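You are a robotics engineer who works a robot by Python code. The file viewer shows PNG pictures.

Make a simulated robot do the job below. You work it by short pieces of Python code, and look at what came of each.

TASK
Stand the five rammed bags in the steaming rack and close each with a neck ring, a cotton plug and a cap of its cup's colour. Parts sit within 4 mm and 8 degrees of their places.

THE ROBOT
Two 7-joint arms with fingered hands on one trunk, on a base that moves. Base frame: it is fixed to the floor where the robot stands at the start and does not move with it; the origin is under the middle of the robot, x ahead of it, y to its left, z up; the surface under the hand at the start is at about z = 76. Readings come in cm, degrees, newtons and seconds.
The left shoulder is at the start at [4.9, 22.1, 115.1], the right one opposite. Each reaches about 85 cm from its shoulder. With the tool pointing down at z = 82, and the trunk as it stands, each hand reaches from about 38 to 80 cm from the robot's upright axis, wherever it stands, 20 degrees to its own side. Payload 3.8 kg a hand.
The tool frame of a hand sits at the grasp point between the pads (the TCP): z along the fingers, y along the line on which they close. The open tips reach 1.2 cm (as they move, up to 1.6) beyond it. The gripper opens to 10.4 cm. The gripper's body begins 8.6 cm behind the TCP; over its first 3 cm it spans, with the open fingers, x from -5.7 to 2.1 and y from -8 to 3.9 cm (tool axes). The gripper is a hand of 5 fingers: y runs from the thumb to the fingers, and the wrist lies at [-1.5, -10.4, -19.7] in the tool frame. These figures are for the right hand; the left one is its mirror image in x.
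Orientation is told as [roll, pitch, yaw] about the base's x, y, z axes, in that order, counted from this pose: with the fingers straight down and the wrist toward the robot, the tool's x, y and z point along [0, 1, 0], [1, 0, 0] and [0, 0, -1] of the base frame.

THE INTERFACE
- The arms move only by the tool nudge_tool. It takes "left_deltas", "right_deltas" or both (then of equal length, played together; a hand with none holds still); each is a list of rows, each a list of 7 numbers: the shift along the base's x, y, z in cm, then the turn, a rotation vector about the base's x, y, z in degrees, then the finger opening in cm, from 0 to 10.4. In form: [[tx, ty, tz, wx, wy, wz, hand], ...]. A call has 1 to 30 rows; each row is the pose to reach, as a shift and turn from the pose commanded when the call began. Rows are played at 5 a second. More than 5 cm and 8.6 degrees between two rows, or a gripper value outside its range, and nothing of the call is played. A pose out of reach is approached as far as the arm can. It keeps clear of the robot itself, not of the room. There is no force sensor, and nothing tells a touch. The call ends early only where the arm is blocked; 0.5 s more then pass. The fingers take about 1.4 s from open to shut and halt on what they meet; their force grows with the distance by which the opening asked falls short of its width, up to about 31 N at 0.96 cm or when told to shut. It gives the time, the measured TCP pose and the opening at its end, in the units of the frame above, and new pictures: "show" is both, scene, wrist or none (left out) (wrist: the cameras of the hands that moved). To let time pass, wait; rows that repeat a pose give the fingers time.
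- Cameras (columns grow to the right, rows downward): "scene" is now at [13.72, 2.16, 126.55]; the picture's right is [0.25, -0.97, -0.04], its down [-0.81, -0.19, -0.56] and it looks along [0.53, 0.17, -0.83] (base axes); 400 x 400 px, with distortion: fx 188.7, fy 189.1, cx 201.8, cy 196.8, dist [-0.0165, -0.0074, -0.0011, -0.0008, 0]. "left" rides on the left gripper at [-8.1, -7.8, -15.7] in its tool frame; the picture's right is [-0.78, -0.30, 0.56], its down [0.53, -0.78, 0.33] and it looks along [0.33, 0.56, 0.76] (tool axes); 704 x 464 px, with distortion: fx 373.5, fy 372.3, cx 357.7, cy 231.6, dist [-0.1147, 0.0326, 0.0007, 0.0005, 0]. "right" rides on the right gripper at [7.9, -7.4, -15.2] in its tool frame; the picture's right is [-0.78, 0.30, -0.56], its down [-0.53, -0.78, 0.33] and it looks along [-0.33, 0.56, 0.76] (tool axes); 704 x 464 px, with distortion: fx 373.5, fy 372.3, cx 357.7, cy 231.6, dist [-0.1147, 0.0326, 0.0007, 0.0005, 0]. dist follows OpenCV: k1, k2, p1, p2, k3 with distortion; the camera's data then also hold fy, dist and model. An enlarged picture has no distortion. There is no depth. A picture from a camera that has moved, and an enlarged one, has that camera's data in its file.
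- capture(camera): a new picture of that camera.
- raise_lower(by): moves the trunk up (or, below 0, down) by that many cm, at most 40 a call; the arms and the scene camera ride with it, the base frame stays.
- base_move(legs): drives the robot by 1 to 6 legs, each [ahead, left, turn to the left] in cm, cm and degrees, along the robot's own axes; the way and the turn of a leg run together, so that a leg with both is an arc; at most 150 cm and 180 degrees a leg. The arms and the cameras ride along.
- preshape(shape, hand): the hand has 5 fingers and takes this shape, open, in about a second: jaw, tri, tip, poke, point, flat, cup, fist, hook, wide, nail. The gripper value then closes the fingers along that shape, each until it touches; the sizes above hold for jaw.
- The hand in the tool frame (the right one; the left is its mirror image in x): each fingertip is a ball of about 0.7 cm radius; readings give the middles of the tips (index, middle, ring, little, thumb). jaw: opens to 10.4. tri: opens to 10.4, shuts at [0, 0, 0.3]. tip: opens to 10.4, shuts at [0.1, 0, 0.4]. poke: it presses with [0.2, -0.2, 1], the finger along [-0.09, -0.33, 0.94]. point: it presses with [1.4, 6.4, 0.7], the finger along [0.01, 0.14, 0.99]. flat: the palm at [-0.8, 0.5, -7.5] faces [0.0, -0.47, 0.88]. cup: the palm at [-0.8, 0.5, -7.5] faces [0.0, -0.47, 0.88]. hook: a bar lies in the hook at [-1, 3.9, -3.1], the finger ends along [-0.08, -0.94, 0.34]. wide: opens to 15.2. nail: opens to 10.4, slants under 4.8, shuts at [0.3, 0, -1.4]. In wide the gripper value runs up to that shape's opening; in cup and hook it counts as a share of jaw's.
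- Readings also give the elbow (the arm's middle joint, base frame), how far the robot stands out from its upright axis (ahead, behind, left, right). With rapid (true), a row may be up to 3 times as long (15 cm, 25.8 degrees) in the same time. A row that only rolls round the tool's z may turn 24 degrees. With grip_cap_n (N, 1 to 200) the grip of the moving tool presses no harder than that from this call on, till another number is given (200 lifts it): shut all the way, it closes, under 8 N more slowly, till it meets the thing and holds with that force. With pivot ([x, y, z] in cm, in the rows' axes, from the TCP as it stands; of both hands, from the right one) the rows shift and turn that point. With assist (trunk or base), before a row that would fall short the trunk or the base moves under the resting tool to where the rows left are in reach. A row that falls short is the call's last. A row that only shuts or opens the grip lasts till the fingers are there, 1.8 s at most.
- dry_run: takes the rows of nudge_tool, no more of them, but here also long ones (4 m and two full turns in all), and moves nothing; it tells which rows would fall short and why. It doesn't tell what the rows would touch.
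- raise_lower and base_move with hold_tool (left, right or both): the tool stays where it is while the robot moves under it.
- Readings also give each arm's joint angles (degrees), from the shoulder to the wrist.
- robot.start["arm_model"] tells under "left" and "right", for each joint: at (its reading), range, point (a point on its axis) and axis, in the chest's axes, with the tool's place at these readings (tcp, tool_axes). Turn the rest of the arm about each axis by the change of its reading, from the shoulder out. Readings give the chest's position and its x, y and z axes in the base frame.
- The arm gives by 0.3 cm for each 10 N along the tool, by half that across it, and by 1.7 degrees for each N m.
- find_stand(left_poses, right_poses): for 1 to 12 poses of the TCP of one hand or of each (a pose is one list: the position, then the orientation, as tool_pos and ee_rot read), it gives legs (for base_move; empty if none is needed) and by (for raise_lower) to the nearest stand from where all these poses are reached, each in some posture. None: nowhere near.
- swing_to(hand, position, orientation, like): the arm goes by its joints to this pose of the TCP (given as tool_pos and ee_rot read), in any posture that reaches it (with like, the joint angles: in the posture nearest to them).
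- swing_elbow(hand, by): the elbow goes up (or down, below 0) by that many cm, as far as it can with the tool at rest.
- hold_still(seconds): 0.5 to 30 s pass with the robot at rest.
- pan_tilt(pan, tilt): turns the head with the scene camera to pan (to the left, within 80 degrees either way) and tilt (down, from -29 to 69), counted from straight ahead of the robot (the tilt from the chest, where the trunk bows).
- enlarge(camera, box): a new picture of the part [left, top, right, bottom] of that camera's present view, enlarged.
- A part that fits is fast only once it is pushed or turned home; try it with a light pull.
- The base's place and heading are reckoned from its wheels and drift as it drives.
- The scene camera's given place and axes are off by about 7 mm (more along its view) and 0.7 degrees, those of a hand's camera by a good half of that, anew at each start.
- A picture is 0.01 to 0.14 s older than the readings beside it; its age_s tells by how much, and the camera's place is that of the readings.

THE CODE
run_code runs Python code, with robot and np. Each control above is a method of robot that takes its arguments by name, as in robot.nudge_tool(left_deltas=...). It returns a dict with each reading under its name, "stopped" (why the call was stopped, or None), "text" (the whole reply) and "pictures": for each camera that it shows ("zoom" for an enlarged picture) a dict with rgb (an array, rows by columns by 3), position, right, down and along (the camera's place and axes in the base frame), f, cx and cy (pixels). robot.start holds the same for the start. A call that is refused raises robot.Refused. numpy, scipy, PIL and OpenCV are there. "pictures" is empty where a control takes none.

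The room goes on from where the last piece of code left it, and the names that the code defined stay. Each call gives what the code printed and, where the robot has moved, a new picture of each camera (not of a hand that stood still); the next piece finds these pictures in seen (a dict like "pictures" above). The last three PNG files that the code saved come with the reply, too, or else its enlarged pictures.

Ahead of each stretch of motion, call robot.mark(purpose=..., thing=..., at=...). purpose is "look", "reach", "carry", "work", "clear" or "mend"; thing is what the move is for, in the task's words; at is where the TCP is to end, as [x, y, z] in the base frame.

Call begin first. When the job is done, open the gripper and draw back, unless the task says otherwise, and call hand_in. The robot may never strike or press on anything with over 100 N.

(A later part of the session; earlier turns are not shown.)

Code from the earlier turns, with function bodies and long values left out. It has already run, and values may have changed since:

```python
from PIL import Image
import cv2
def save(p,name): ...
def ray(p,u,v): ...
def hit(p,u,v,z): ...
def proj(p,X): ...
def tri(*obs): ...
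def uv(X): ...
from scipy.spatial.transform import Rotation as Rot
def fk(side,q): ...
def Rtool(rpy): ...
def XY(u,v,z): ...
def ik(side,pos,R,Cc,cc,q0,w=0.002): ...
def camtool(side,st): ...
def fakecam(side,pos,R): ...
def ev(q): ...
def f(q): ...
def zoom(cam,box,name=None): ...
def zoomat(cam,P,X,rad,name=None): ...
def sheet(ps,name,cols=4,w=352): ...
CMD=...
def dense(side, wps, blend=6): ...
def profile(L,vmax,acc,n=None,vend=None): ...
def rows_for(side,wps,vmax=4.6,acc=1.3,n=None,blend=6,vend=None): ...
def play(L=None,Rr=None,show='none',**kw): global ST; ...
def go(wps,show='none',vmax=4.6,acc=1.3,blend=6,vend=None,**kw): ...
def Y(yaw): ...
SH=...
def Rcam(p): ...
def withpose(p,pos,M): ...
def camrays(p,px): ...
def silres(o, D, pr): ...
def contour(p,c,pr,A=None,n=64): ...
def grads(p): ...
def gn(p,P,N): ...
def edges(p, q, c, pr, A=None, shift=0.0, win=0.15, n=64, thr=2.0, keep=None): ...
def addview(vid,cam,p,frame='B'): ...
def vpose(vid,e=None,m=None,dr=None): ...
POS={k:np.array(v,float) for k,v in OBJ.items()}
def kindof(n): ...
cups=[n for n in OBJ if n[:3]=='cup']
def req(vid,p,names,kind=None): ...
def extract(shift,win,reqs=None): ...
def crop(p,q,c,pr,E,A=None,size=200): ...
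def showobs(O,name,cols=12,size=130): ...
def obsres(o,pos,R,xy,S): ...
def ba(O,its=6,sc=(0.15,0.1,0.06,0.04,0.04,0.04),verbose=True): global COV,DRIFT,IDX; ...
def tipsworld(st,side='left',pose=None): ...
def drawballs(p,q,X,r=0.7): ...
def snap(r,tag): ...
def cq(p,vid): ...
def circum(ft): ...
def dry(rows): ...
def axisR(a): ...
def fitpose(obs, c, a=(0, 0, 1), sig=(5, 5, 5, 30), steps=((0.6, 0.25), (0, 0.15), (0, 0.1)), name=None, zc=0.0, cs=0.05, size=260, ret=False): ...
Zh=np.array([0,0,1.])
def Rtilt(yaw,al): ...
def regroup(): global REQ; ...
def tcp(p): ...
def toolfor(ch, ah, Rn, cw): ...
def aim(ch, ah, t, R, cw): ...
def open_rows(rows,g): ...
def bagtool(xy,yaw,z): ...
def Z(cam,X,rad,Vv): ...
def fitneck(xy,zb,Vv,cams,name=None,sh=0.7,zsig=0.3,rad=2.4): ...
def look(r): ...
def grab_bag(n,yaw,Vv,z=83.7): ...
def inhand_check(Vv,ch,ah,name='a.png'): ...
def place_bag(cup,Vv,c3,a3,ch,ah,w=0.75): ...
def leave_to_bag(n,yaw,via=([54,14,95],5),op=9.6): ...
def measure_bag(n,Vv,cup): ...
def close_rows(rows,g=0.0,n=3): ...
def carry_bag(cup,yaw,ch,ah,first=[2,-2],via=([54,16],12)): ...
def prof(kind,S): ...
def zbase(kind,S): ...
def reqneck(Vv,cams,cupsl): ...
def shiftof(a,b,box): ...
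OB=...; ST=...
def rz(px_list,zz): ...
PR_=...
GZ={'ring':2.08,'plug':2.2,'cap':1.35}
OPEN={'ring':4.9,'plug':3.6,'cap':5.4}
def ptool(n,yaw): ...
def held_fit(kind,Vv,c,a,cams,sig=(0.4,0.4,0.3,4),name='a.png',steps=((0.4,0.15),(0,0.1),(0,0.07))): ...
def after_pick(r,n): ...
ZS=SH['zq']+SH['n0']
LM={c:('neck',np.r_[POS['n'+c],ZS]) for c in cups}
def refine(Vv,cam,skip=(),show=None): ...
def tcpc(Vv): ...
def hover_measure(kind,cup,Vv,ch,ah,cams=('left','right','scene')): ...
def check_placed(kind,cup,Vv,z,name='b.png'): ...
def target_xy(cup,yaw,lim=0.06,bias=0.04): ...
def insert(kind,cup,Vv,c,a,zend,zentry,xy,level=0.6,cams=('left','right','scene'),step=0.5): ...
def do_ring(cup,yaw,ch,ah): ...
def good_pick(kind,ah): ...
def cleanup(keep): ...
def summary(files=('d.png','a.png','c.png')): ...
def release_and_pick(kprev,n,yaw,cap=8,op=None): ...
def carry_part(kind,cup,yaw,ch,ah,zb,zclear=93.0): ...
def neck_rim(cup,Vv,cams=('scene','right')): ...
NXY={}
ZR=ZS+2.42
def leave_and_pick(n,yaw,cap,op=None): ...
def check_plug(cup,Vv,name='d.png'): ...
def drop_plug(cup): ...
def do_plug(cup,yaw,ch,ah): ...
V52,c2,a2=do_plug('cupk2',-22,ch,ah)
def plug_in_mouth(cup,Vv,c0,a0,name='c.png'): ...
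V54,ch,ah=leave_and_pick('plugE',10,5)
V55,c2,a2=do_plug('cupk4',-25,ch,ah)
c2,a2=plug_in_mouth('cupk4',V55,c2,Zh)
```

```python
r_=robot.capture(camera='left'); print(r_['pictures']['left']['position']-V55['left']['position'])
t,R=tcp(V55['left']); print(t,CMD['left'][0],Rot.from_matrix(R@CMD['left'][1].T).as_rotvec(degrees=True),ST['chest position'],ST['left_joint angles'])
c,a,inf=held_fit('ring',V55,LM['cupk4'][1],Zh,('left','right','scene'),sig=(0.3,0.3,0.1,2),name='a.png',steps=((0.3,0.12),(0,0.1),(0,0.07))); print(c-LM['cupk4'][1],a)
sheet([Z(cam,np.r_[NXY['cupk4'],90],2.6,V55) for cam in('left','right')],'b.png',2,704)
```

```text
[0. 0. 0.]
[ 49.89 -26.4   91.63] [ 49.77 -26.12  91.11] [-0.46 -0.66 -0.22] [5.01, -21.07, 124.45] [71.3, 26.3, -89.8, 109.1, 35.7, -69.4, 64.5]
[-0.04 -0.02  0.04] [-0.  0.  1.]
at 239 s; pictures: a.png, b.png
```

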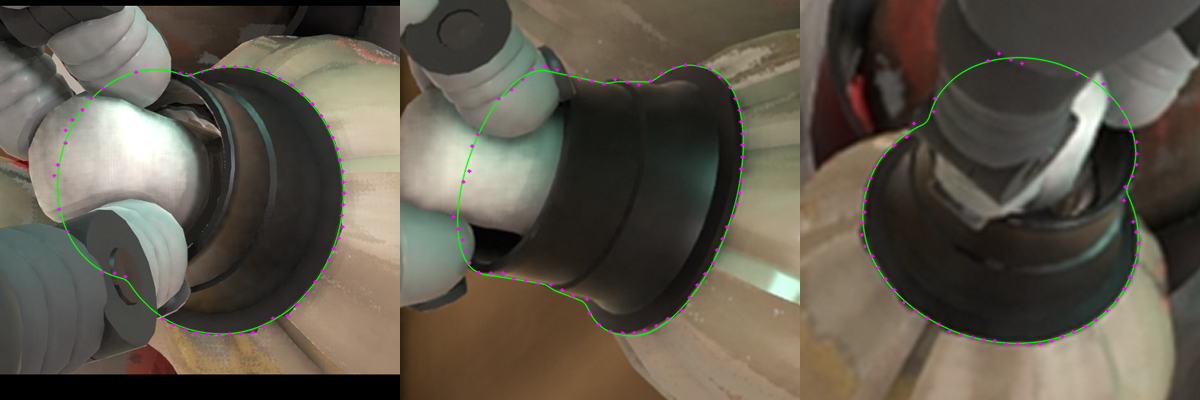

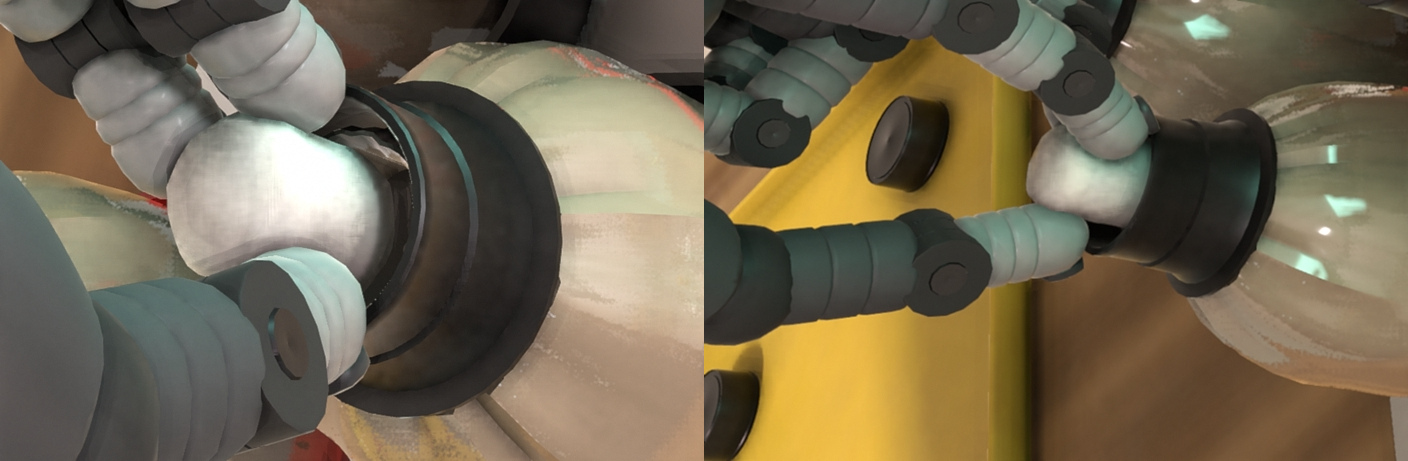

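```python
robot.mark(purpose='carry',thing='cotton plug',at=(CMD['left'][0]+[-0.2,-0.25,0.42]).tolist())
r=play([[-0.05,-0.05,0.42,0,0,0,0],[-0.2,-0.25,0.42,0,0,0,0]],show='both'); V56=look(r)
c2,a2=plug_in_mouth('cupk4',V56,np.r_[NXY['cupk4'],89.2],Zh)
if np.linalg.norm(c2[:2]-NXY['cupk4'])<0.15: V57=drop_plug('cupk4')
```

```text
t 240.1 L [49.72, -26.48, 91.75] [0.3, 0.5, -25.1] gap 0.93 dev [ 0.15 -0.11  0.22] [-0.16 -0.47 -0.1 ] stopped None
left e [0.02 0.   0.02 0.   0.02 0.02] | right e [-0.01 -0.   -0.    0.02 -0.01  0.01] | 
plug foot [ 49.76 -26.37  89.31] axis [0. 0. 1.] off neck [-0.02 -0.1 ] [0.02 0.03 0.02] 0.019
t 241.6 L [49.7, -26.48, 91.47] [0.4, 0.9, -25.3] gap 3.31 dev [ 0.13 -0.11 -0.06] [ 0.1  -0.15 -0.31] stopped None
at 242 s; pictures: scene, left, c.png, f.png
```

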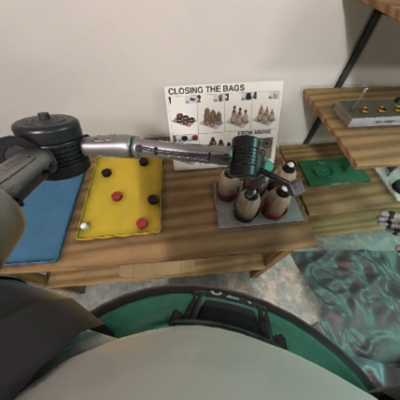

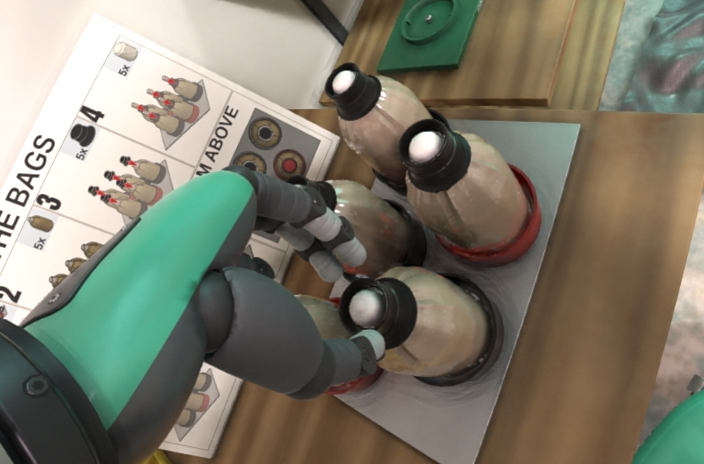

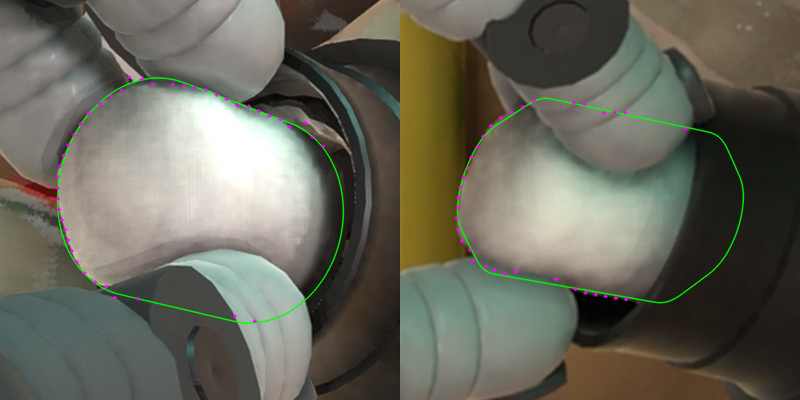

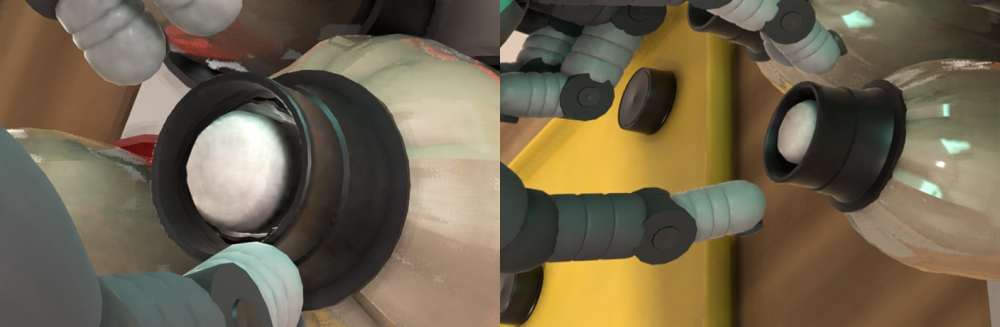

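```python
def do_plug(cup,yaw,ch,ah):
    Vh=carry_part('plug',cup,yaw,ch,ah,ZR+0.45,zclear=92.6)
    c,a,inf=hover_measure('plug',cup,Vh,ch,ah)
    assert inf['med']<0.055 and np.linalg.norm(c[:2]-NXY[cup])<0.6 and a[2]>0.994
    dz=91.62-CMD['left'][0][2]
    Vn,c2,a2=insert('plug',cup,Vh,c,a,c[2]+dz,min(ZR,c[2]-0.1),NXY[cup]+[0.0,0.04],level=0.3,step=0.45); return Vn,c2,a2
V58,ch,ah=leave_and_pick('plugD',25,5); good_pick('plug',ah); check_plug('cupk4',V58)
V59,c2,a2=do_plug('cupr1',-18,ch,ah); c2,a2=plug_in_mouth('cupr1',V59,c2,Zh); summary()
if np.linalg.norm(c2[:2]-NXY['cupr1'])<0.17: V60=drop_plug('cupr1')
```

```text
21 every row is in reach
t 247.4 L [32.18, 25.86, 78.9] [0.1, -0.1, 25.1] gap 1.04 dev [ 0.18 -0.16  0.22] [ 0.13 -0.05  0.1 ] stopped None
tips [[-0.98, 1.0, 0.53], [0.87, 1.45, 0.4], [0.04, -1.6, 0.22]] centre [ 0.25 -0.02] r 0.9
moved [ 0.01  0.2  -0.  ] axis [-0.01  0.01  1.  ] in hand [ 0.25 -0.07  2.66] [ 0.01  0.   -1.  ] 0.034
tcp err [0.26 0.05 0.33] [61.7, 104.8, -116.4, 121.3, -6.2, -32.5, 109.5]
cupk4 plug foot [ 49.76 -26.41  87.86] off neck [-0.02 -0.13] z -0.0 [0.02 0.02 0.02]
18 every row is in reach
t 251.5 L [56.76, -19.33, 93.32] [0.5, 0.0, -17.8] gap 0.0 dev [ 0.22 -0.18 -0.02] [-0.11  0.08  0.2 ] stopped None
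[[-0.85, 0.26, 0.43], [0.87, 0.51, 0.29], [-0.01, -0.53, 0.32]] [74.3, 33.8, -86.8, 104.5, 41.2, -66.2, 60.1]
left e [ 0.06 -0.03 -0.01  0.03  0.06  0.01] | right e [-0.01  0.    0.01  0.01 -0.01 -0.  ] | scene e [ 0.   -0.01 -0.    0.01  0.02  0.02] | 
pred [ 56.77 -18.98  90.61] fit [ 56.61 -18.79  90.86] axis [0.01 0.   1.  ] target [ 56.64 -19.02  87.88] off [-0.03  0.23  2.98] in hand [ 0.38 -0.29  2.42] [ 0.01  0.01 -1.  ] 0.036 [0.02 0.02 0.02 1.8  2.34]
t 252.9 L [56.66, -19.29, 91.69] [0.8, -0.5, -17.8] gap 0.0 dev [ 0.03 -0.04  0.07] [ 0.01 -0.36  0.2 ] stopped None
[[-0.85, 0.26, 0.43], [0.84, 0.46, 0.32], [-0.01, -0.53, 0.32]]
pred [ 56.72 -18.87  89.25] fit [ 56.62 -18.82  89.62] axis [ 0.02 -0.02  1.  ] off aim [-0.09  0.07] off below [-0.03  0.2   1.74] slip [ 0.02 -0.12 -0.37] 0.041
left e [ 0.06  0.02  0.   -0.02  0.04  0.01] | right e [-0.01  0.    0.    0.01 -0.02  0.  ] | 
plug foot [ 56.48 -18.64  89.38] axis [0. 0. 1.] off neck [-0.23  0.28] [0.03 0.04 0.03] 0.038
at 253 s; pictures: scene, left, e.png
```

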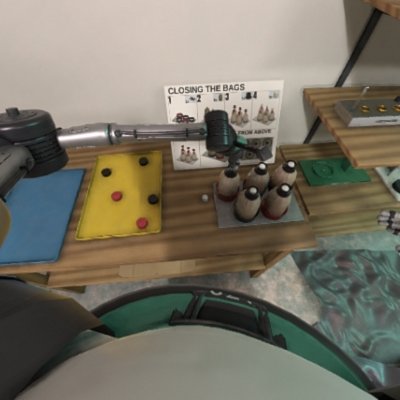

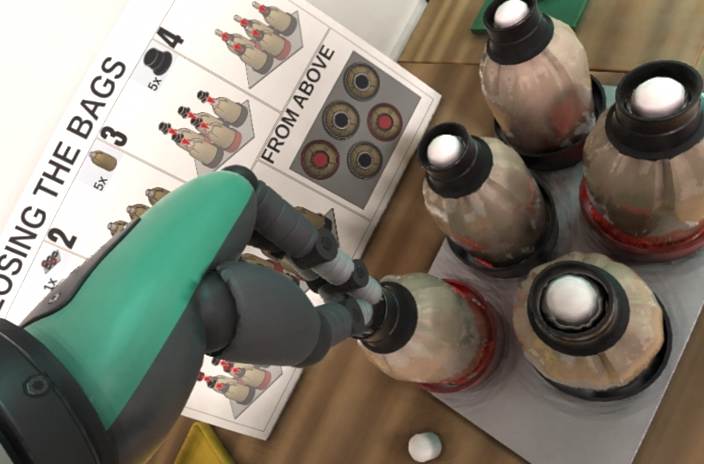

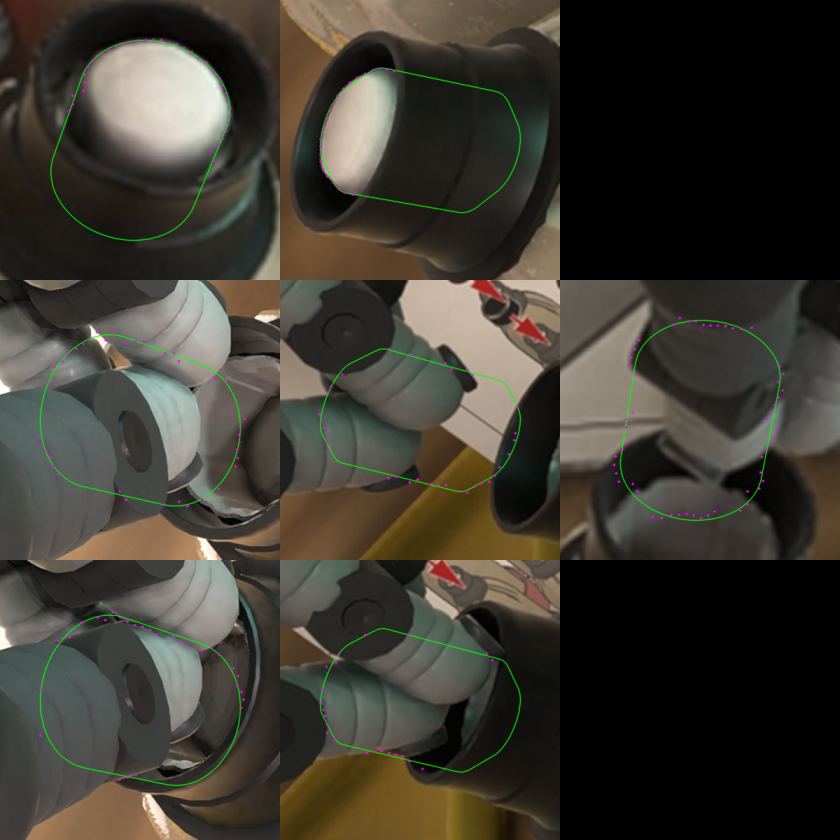

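```python
Xp,e=tri((cq(V59['scene'],V59['scene']['vid']),205,198),(cq(V59['left'],V59['left']['vid']),424,446)); print(Xp,e,uv(Xp))
zs=[Z(cam,Xp,2.2,V59) for cam in('left','scene','right')]; sheet(zs,'a.png',3,500); save(V59['right'],'b.png')
```

```text
[ 52.16 -11.44  77.2 ] [0.07, 0.07] [ 46.21 -26.75  77.2 ]
at 253 s; pictures: a.png, b.png
```

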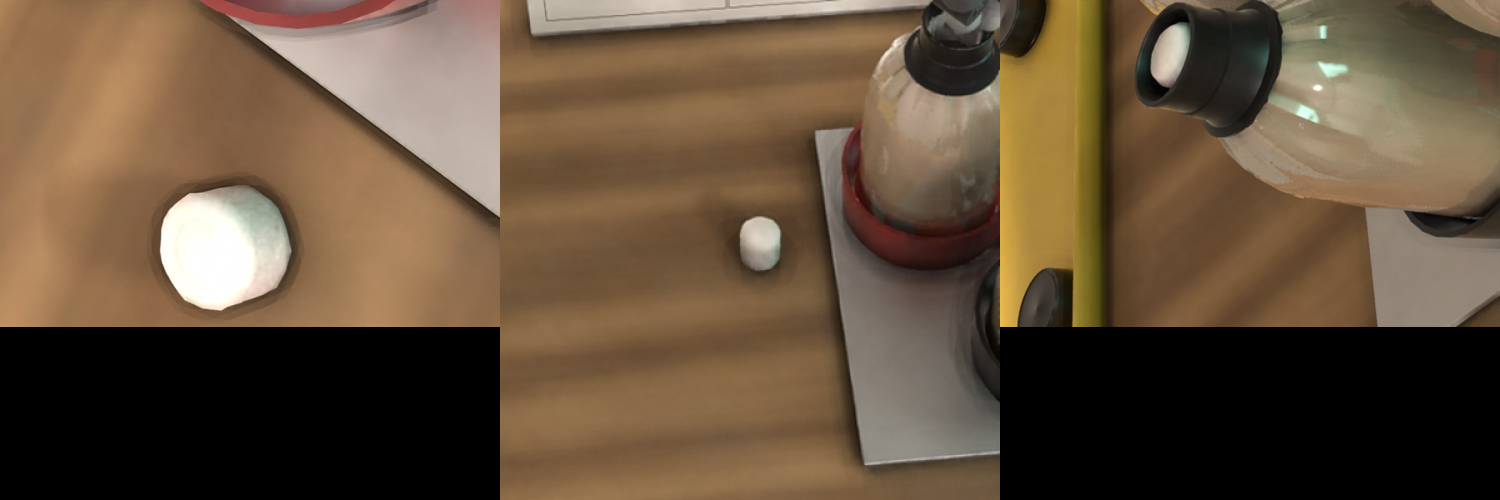

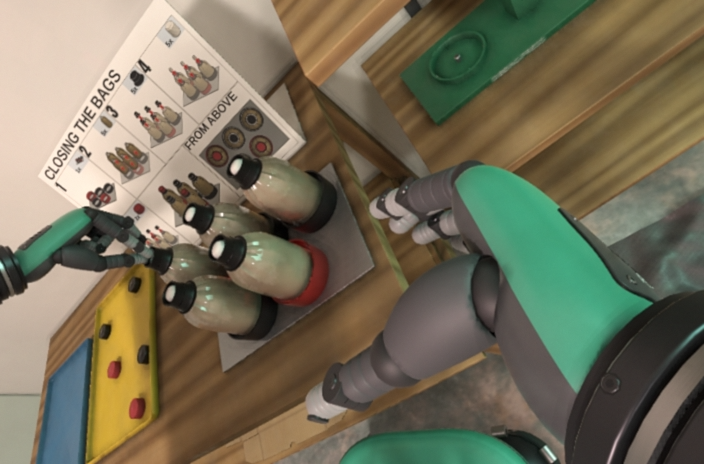

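```python
ims=refine(V59,'left',skip=('cupr1',)); refine(V59,'scene',skip=('cupr1',))
cP,aP,inf=held_fit('plug',V59,np.r_[Xp[:2],76.0],Zh,('left','scene'),sig=(0.5,0.5,0.5,15),name='a.png'); print(cP,aP,inf['med'])
def enh(im):
    g=np.asarray(im).astype(float).mean(2); m=g>np.percentile(g,80); lo,hi=np.percentile(g[m],[3,99.7]); g=np.clip((g-lo)/(hi-lo),0,1)
    return (np.dstack([g]*3)*255).astype(np.uint8)
E0=np.zeros((0,2)); L_=[]
z=inf['obs'][0][0]; L_.append(crop(z,cq(z,z['vid']),cP,PR_['plug'],E0,size=330))
for o in OB:
    if o['kind']=='plug' and o['vid'] in('l4','l29','l12','l3'):
        L_.append(crop(o['p'],withpose(o['p'],*vpose(o['vid'])),np.r_[POS[o['n']],SH['zt']],PR_['plug'],E0,size=330))
L_=L_[:5]; sheet(L_+[enh(i) for i in L_],'b.png',5,300)
```

```text
left e [ 0.07  0.02  0.01 -0.02  0.04  0.02] | scene e [ 0.01 -0.01  0.    0.01  0.02  0.02] | [ 52.11 -11.45  75.94] [0. 0. 1.] 0.016
at 253 s; pictures: a.png, b.png
```

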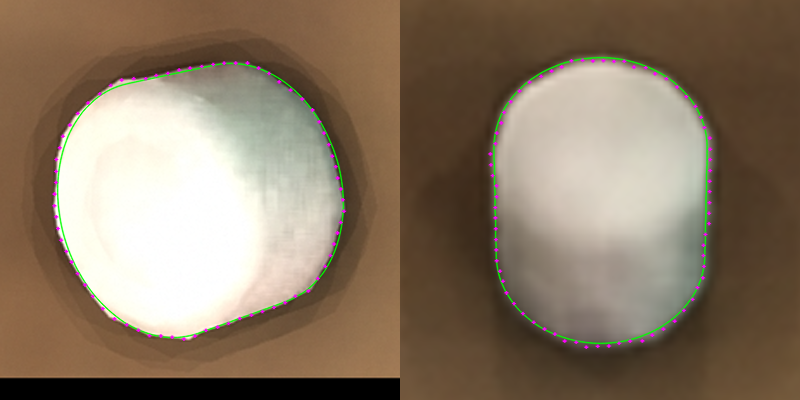

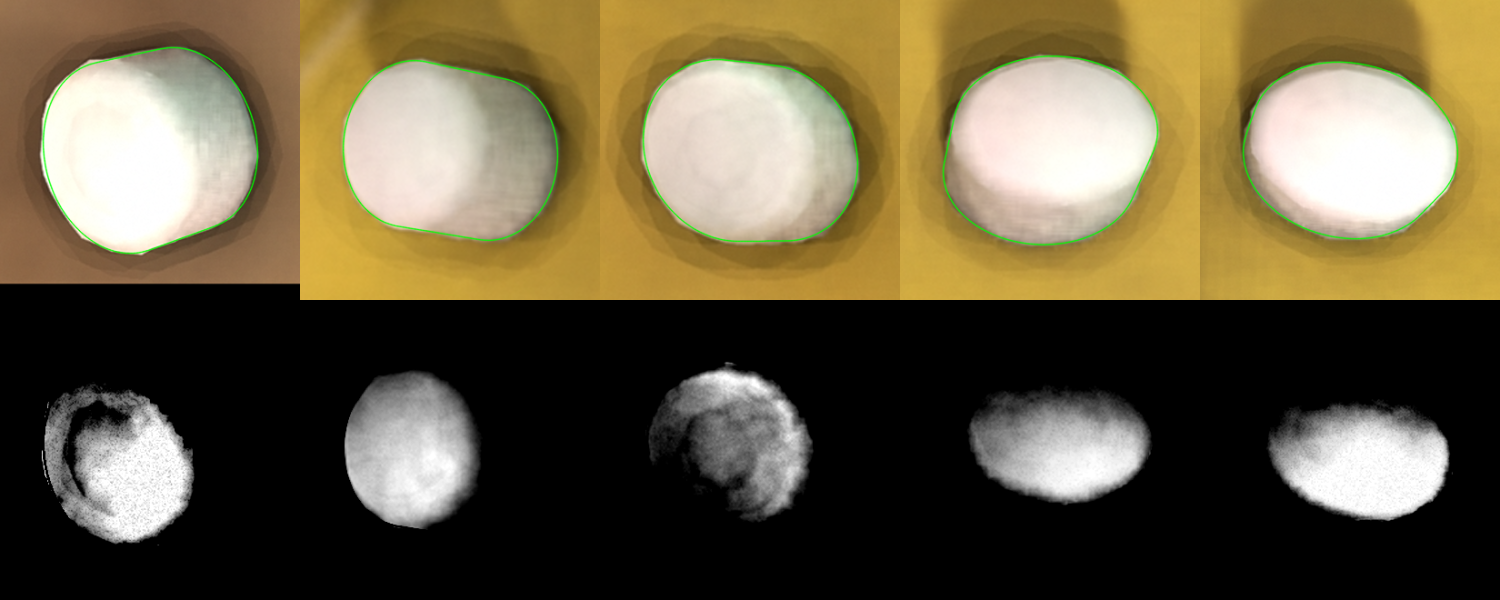

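```python
p0=CMD['left'][0].copy(); R0_=CMD['left'][1]; yw=5
tg=np.r_[cP[:2],75.95+2.15]-0.05*Y(yw)[:,1]; cm=tg+[-0.05,0.15,-0.05]
rows=rows_for('left',[(p0+[0,0,2.2],R0_,1.2,1.2),(np.r_[cm[:2]+[0,0.6],93.6],Y(yw),3.6,3),(cm+[0,0,4],Y(yw),3.6,2),(cm,Y(yw),3.6)],vmax=3.2,acc=0.8,vend=0.3)
rows=close_rows(rows,n=2)
robot.mark(purpose='mend',thing='dropped cotton plug',at=tg.tolist())
if dry(rows):
    r=play(rows,show='both',grip_cap_n=5)
    POS['plugD']=cP[:2]; zt_keep=SH['zt']; SH['zt']=75.95
    V60,ch,ah=after_pick(r,'plugD'); SH['zt']=zt_keep
```

```text
16 every row is in reach
t 257.7 L [51.91, -11.37, 78.04] [0.0, 0.0, 5.3] gap 1.5 dev [-0.1  -0.06 -0.01] [0.  0.  0.3] stopped None
tips [[-0.98, 1.33, 0.48], [0.86, 1.39, 0.38], [-0.02, -1.49, 0.37]] centre [-0.02  0.08] r 0.87
moved [-0.08  0.04  0.07] axis [ 0.   -0.01  1.  ] in hand [-0.01 -0.02  2.14] [-0.01  0.01 -1.  ] 0.017
at 258 s; pictures: scene, left, a.png
```

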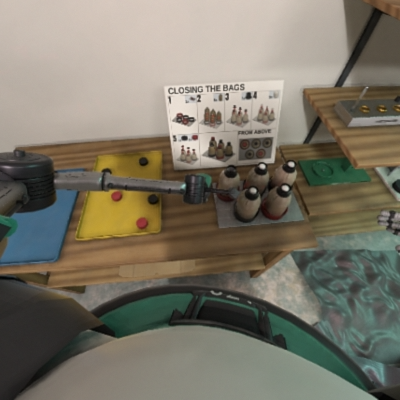

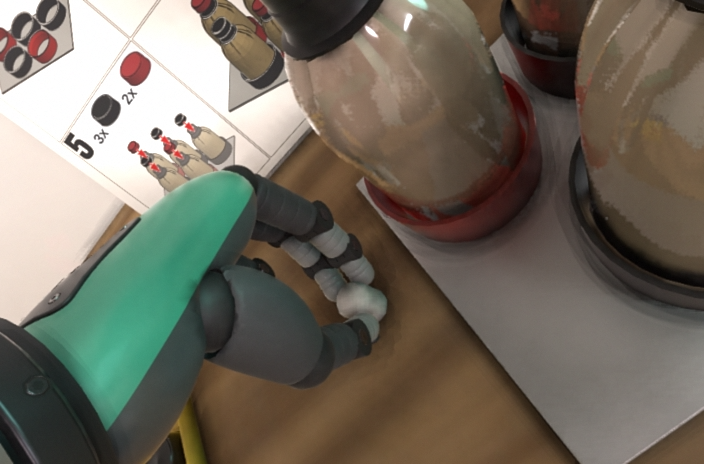

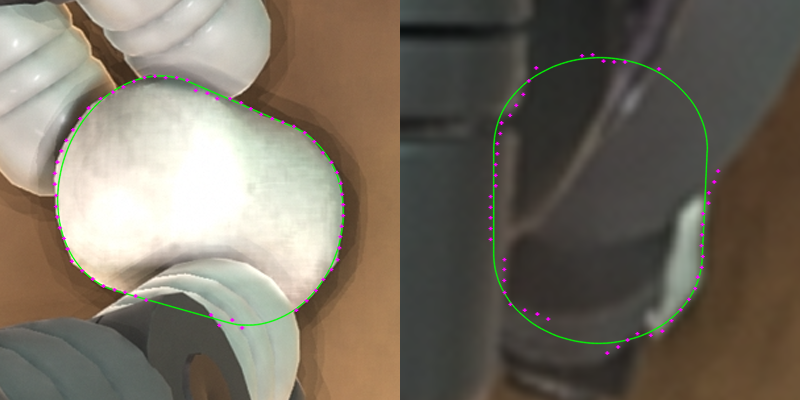

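```python
p0=CMD['left'][0].copy(); R0_=CMD['left'][1]
hv,Rh=toolfor(ch,Zh*-1,Y(-10),np.r_[NXY['cupr1'],ZR+0.45]); hv=hv+[-0.08,0.15,0]
robot.mark(purpose='carry',thing='cotton plug',at=(hv-[0,0,1.3]).tolist())
rows=rows_for('left',[(np.r_[p0[:2],94.6],R0_,0,3),(np.r_[hv[:2],94.4],Rh,0,1.3),(hv,Rh,0)],vmax=3.2,acc=0.8,vend=0.3)
if dry(rows):
    r=play(rows,show='both'); V61=look(r); print(r['left_fingertips'],circum(r['left_fingertips']))
    c,a,inf=hover_measure('plug','cupr1',V61,ch,ah); print(c[:2]-NXY['cupr1'])
    zc1=Z('right',c+[0,0,1.27],2.0,V61); save(zc1,'c.png')
```

```text
12 every row is in reach
t 260.4 L [56.49, -18.99, 92.87] [0.3, 0.0, -10.2] gap 1.49 dev [-0.16 -0.21 -0.  ] [ 0.3  -0.05 -0.2 ] stopped None
[[-0.92, 1.26, 0.43], [0.86, 1.39, 0.38], [2.48, -0.48, -6.39], [3.7, -0.6, -6.92], [0.05, -1.51, 0.26]] (array([0.06, 0.05]), np.float64(1.559500903441079))
left e [ 0.02  0.02 -0.01  0.    0.02  0.02] | right e [-0.   -0.   -0.    0.01 -0.01  0.01] | scene e [ 0.   -0.01 -0.    0.02  0.02  0.02] | 
pred [ 56.59 -19.11  90.65] fit [ 56.55 -19.08  90.58] axis [ 0.01 -0.02  1.  ] target [ 56.64 -19.02  87.88] off [-0.1  -0.07  2.7 ] in hand [ 0.01 -0.07  2.21] [-0.    0.01 -1.  ] 0.02 [0.02 0.02 0.01 1.37 1.68]
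[-0.16 -0.16]
at 260 s; pictures: scene, left, b.png, a.png, c.png
```

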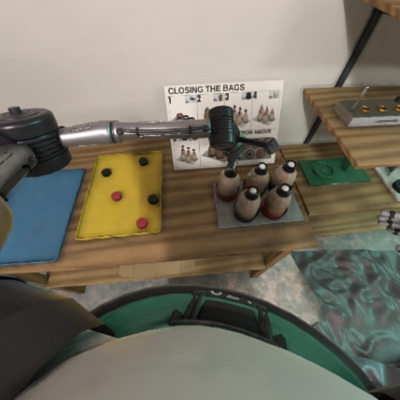

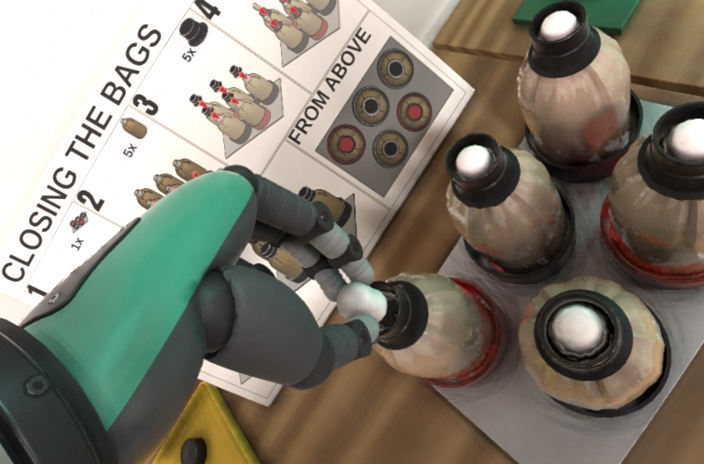

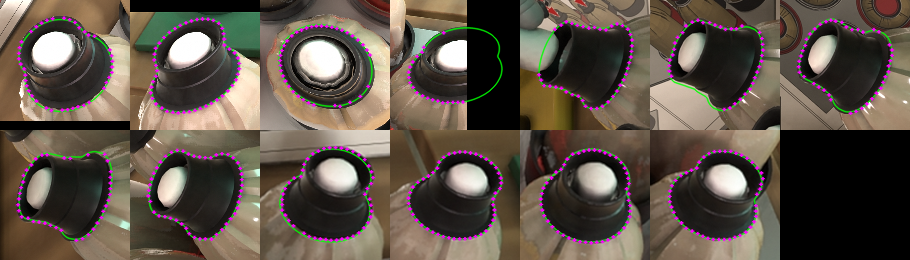

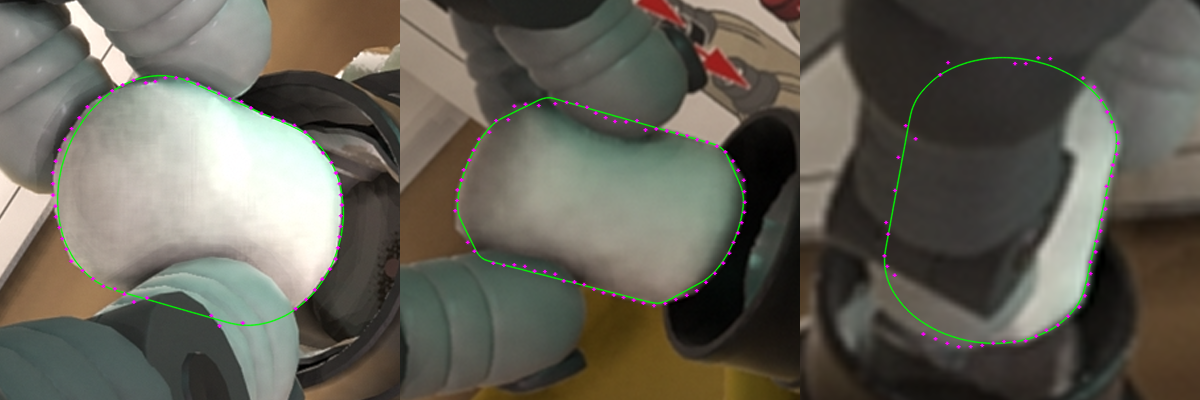

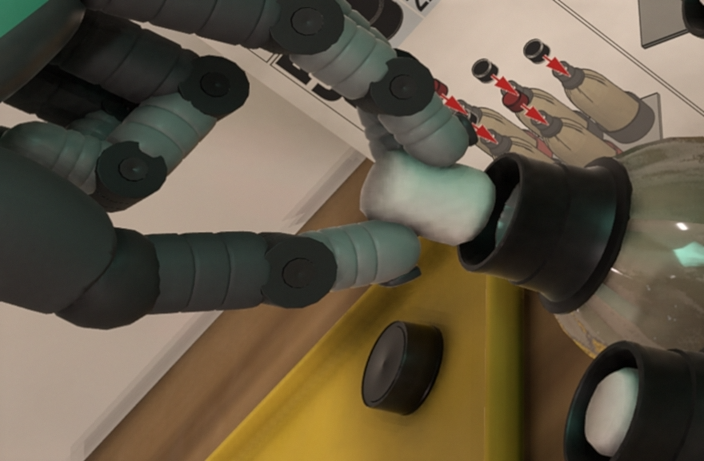

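```python
dz=91.62-CMD['left'][0][2]
V62,c2,a2=insert('plug','cupr1',V61,c,a,c[2]+dz,ZR,NXY['cupr1']+[0.0,0.02],level=0.3,step=0.45); c2,a2=plug_in_mouth('cupr1',V62,c2,Zh)
if np.linalg.norm(c2[:2]-NXY['cupr1'])<0.16: V63=drop_plug('cupr1')
```

```text
t 261.7 L [56.77, -18.85, 91.52] [-0.1, -0.2, -10.1] gap 1.5 dev [-0.03 -0.26 -0.1 ] [ 0.13  0.01 -0.1 ] stopped None
[[-0.92, 1.26, 0.43], [0.89, 1.24, 0.3], [0.05, -1.51, 0.26]]
pred [ 56.92 -18.78  89.31] fit [ 56.8  -18.81  89.58] axis [ 0.01 -0.03  1.  ] off aim [0.1 0.1] off below [0.16 0.21 1.7 ] slip [-0.05 -0.11 -0.26] 0.026
left e [ 0.06  0.03 -0.01 -0.02  0.04  0.  ] | right e [-0.01  0.    0.    0.01 -0.02  0.01] | 
plug foot [ 56.83 -18.83  89.42] axis [ 0. -0.  1.] off neck [0.13 0.1 ] [0.02 0.03 0.03] 0.021
at 262 s; pictures: scene, left, c.png
```

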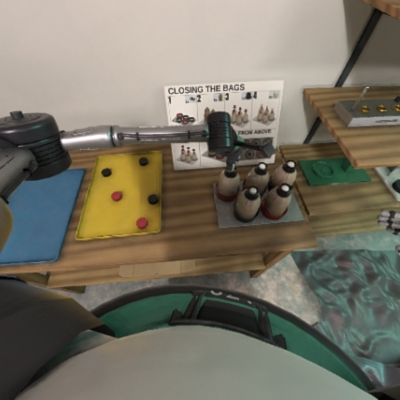

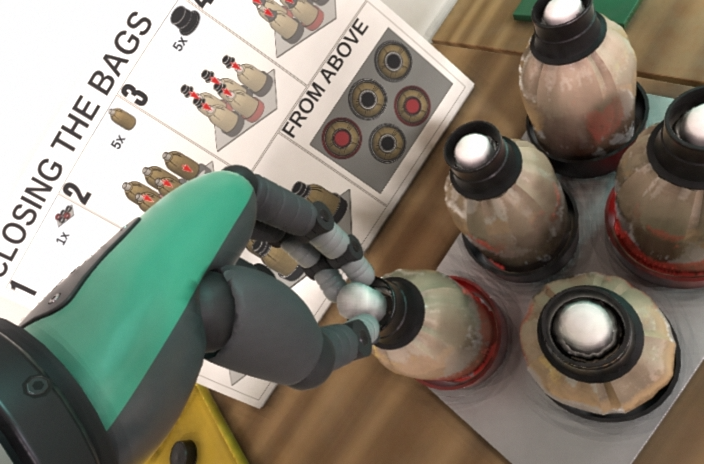

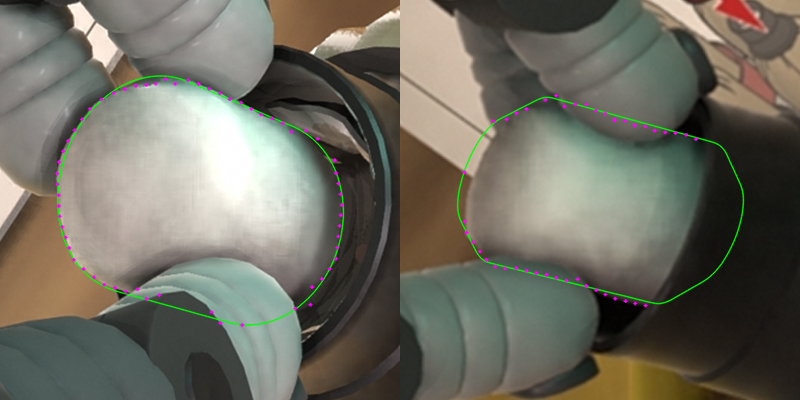

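```python
play([[-0.09,-0.06,0,0,0,0,0]])
V63=drop_plug('cupr1')
```

```text
t 262.5 L [56.72, -18.87, 91.53] [0.0, -0.2, -10.1] gap 1.49 dev [ 0.01 -0.22 -0.09] [ 0.22 -0.01 -0.1 ] stopped None
t 264.1 L [56.84, -18.87, 91.67] [-0.1, -0.1, -10.1] gap 3.07 dev [ 0.13 -0.22  0.05] [ 0.14  0.11 -0.1 ] stopped None
at 264 s; pictures: scene, left, f.png
```

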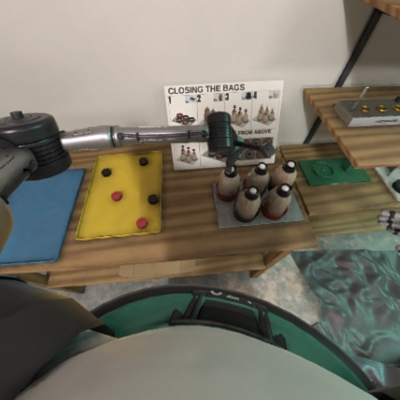

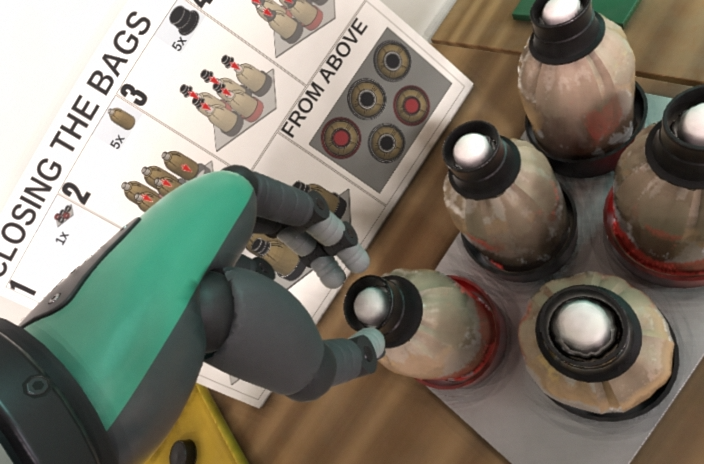

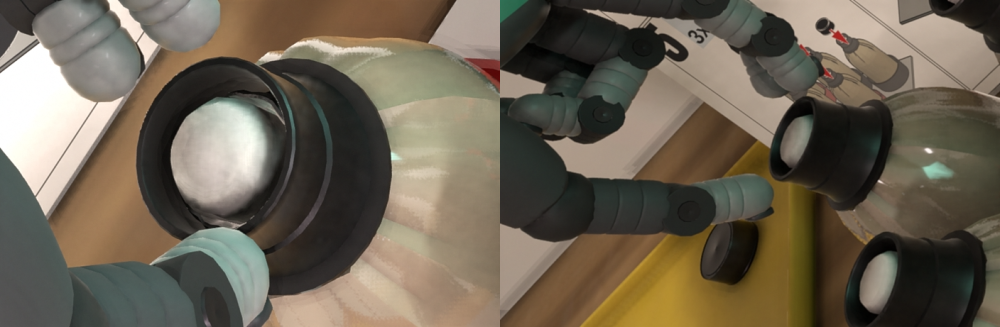

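```python
zt_=zoom('scene',[70,145,170,245]); q=cq(zt_,V63['scene']['vid']); im=np.asarray(zt_['rgb']).astype(np.uint8).copy()
for n in('capK1','capK2','capK3','capR1','capR2'):
    c,a,inf=fitpose([(zt_,q,PR_['cap'])],np.r_[POS[n],SH['zt']],sig=(0.5,0.5,0.01,0.01),steps=((0.3,0.15),(0,0.1))); print(n,uv(c),c[:2]-POS[n])
for u in(33,34,35,70,71,72):
    P=proj(q,[XY(u,v,77.1) for v in np.linspace(-10,17,10)]); cv2.polylines(im,[np.round(P*16).astype(np.int32)],False,(0,0,255) if u in(34,71) else (0,255,255),1,cv2.LINE_AA,4)
Image.fromarray(cv2.resize(im,None,fx=2.5,fy=2.5,interpolation=cv2.INTER_CUBIC)).save('a.png')
```

```text
capK1 [62.27 12.04 76.32] [ 0.06 -0.01]
capK2 [66.82 -2.67 76.32] [0.04 0.  ]
capK3 [47.49 -7.7  76.32] [ 0.04 -0.05]
capR1 [50.15  5.97 76.32] [ 0.03 -0.02]
capR2 [38.19 -4.4  76.32] [ 0.01 -0.02]
at 264 s; pictures: a.png
```

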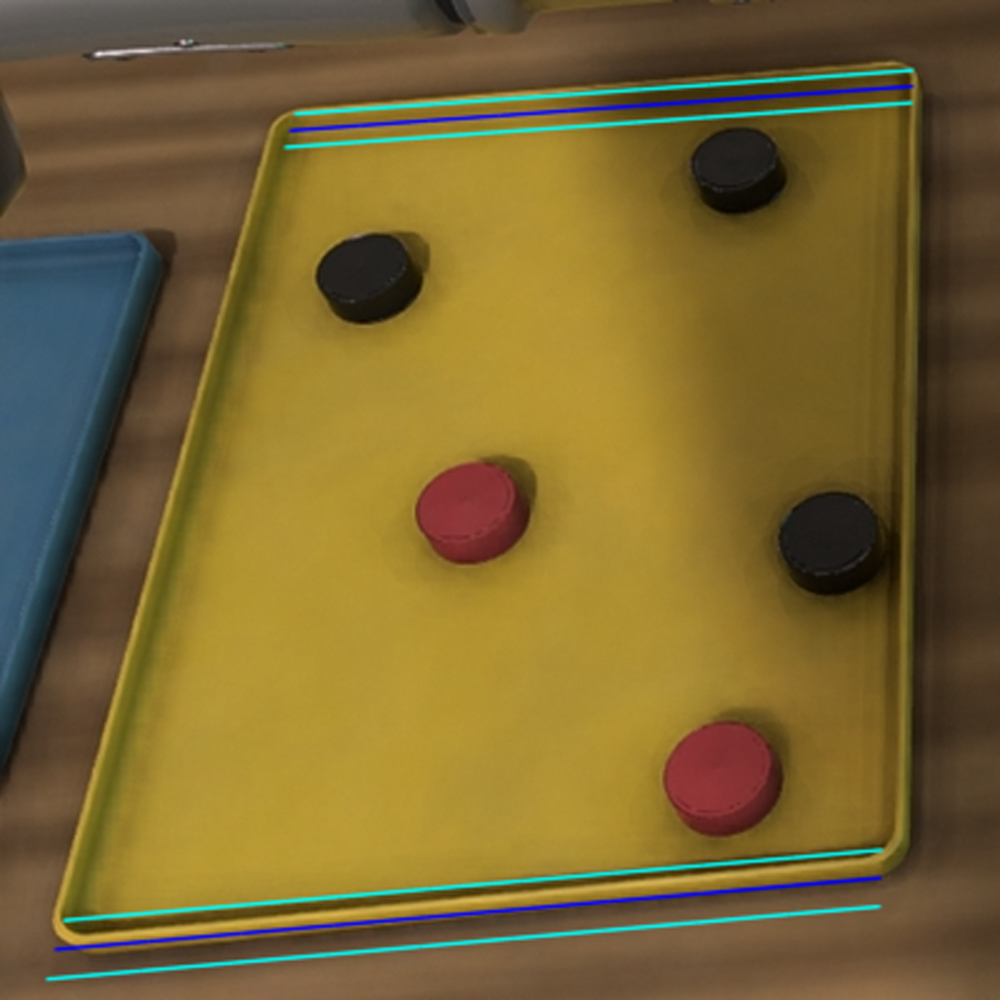

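```python
GZ['cap']=1.17; OPEN['cap']=5.3; OFFT=np.array([-0.1,0.15,0.0])
V64,ch,ah=leave_and_pick('capK1',25,5); check_plug('cupr1',V64)
for cam in('scene','right'): refine(V64,cam)
print(); ims=[]
for cup in cups:
    c,a=check_placed('ring',cup,V64,ZS,'b.png'); print('   moved',c-LM[cup][1]); LM[cup]=('ring',c)
```

```text
20 every row is in reach
t 269.0 L [55.29, 30.5, 77.61] [-0.1, -0.4, 24.7] gap 3.49 dev [-0.12 -0.02  0.12] [ 0.08 -0.4  -0.3 ] stopped None
tips [[-0.89, 2.37, 0.41], [0.93, 2.22, 0.38], [0.09, -2.73, 0.27]] centre [-0.18 -0.14] r 1.91
moved [-0.3   0.03 -0.08] axis [ 0.01 -0.04  1.  ] in hand [-0.01 -0.14  1.43] [-0.04 -0.   -1.  ] 0.034
tcp err [-0.09  0.14  0.18] [55.6, 71.1, -88.5, 77.1, 42.2, -28.0, 65.8]
cupr1 plug foot [ 56.74 -18.98  87.83] off neck [ 0.03 -0.05] z -0.03 [0.03 0.02 0.02]
scene e [-0.01  0.   -0.   -0.01  0.01 -0.03] | right e [-0.01  0.    0.   -0.01 -0.02 -0.03] | 
cupr1 ring at [ 56.66 -19.02  87.91] tilt 0.9 off neck [-0.04 -0.09] off cup [-0.14 -0.16] 0.017
   moved [0.01 0.   0.03]
cupk2 ring at [ 59.8  -28.56  87.88] tilt 0.4 off neck [ 0.05 -0.07] off cup [-0.03 -0.2 ] 0.021
   moved [ 0.07 -0.07  0.  ]
cupk3 ring at [ 62.74 -37.65  87.87] tilt 0.2 off neck [-0.22  0.11] off cup [-0.15  0.21] 0.019
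   moved [-0.06  0.06 -0.01]
cupk4 ring at [ 49.68 -26.38  87.87] tilt 0.8 off neck [-0.08 -0.13] off cup [-0.11 -0.02] 0.016
   moved [-0.13  0.    0.03]
cupr5 ring at [ 52.73 -35.74  87.92] tilt 0.4 off neck [ 0.04 -0.04] off cup [-0.11  0.08] 0.017
   moved [0.   0.   0.02]
at 269 s; pictures: scene, left, a.png, d.png, b.png
```

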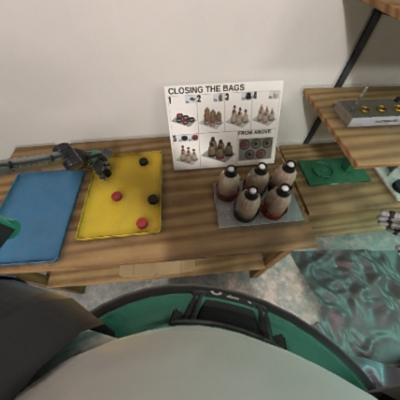

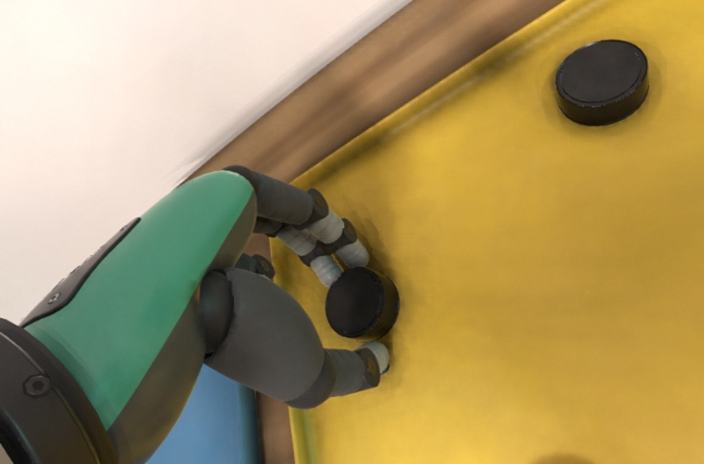

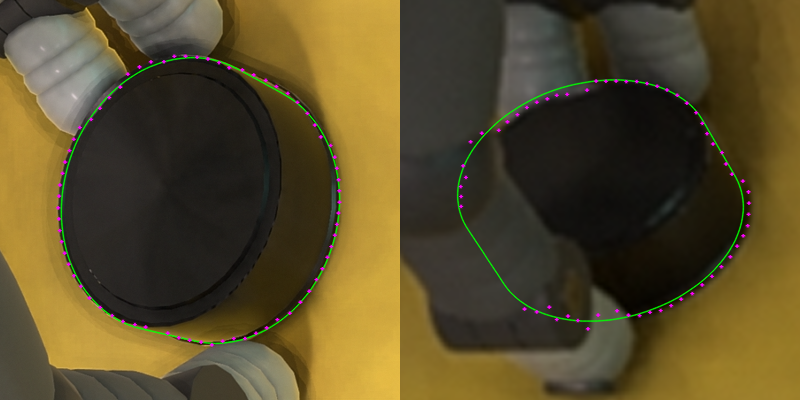

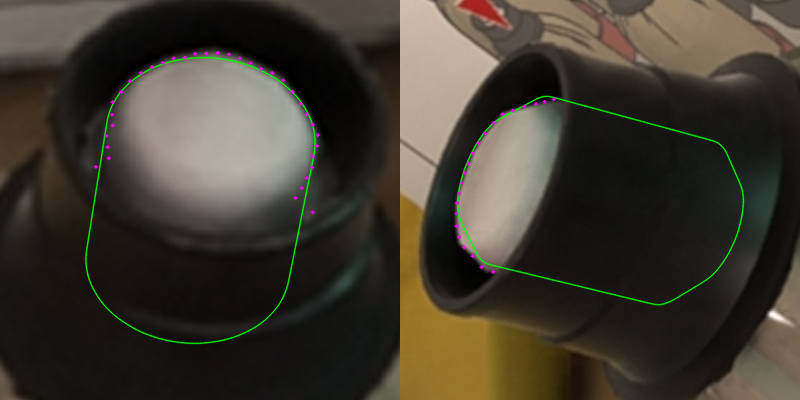

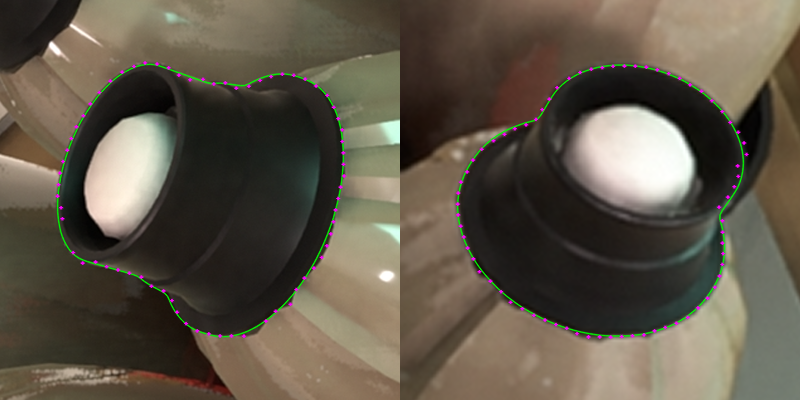

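```python
cleanup(0)
print(robot.dry_run(left_deltas=[[0,0,0,0,0,0,0]])['text']); print(CMD['left'][0],tipsworld(ST)[[0,1,4]])
p=robot.capture(camera='left')['pictures']['left']; t,R=tcp(p); print(t)
Tw=tipsworld(ST,pose=(t,R))[[0,1,4]]; zs=[Z(cam,t-[0,0,0.6],3.2,V64) for cam in('left','scene','right')]
sheet([drawballs(z,cq(z,z['vid']),Tw) for z in zs],'a.png',2,704)
```

```text
every row is in reach
left fingertips at the last pose, as now bent (base frame): [[58.0, 30.6, 77.1], [57.0, 32.1, 77.1], [53.6, 32.3, 83.0], [53.2, 33.3, 83.7], [52.8, 29.3, 77.2]]
[55.41 30.52 77.49] [[57.82 30.68 77.22]
 [56.92 32.27 77.24]
 [52.77 29.44 77.32]]
[55.42 30.51 77.67]
at 269 s; pictures: scene, a.png
```

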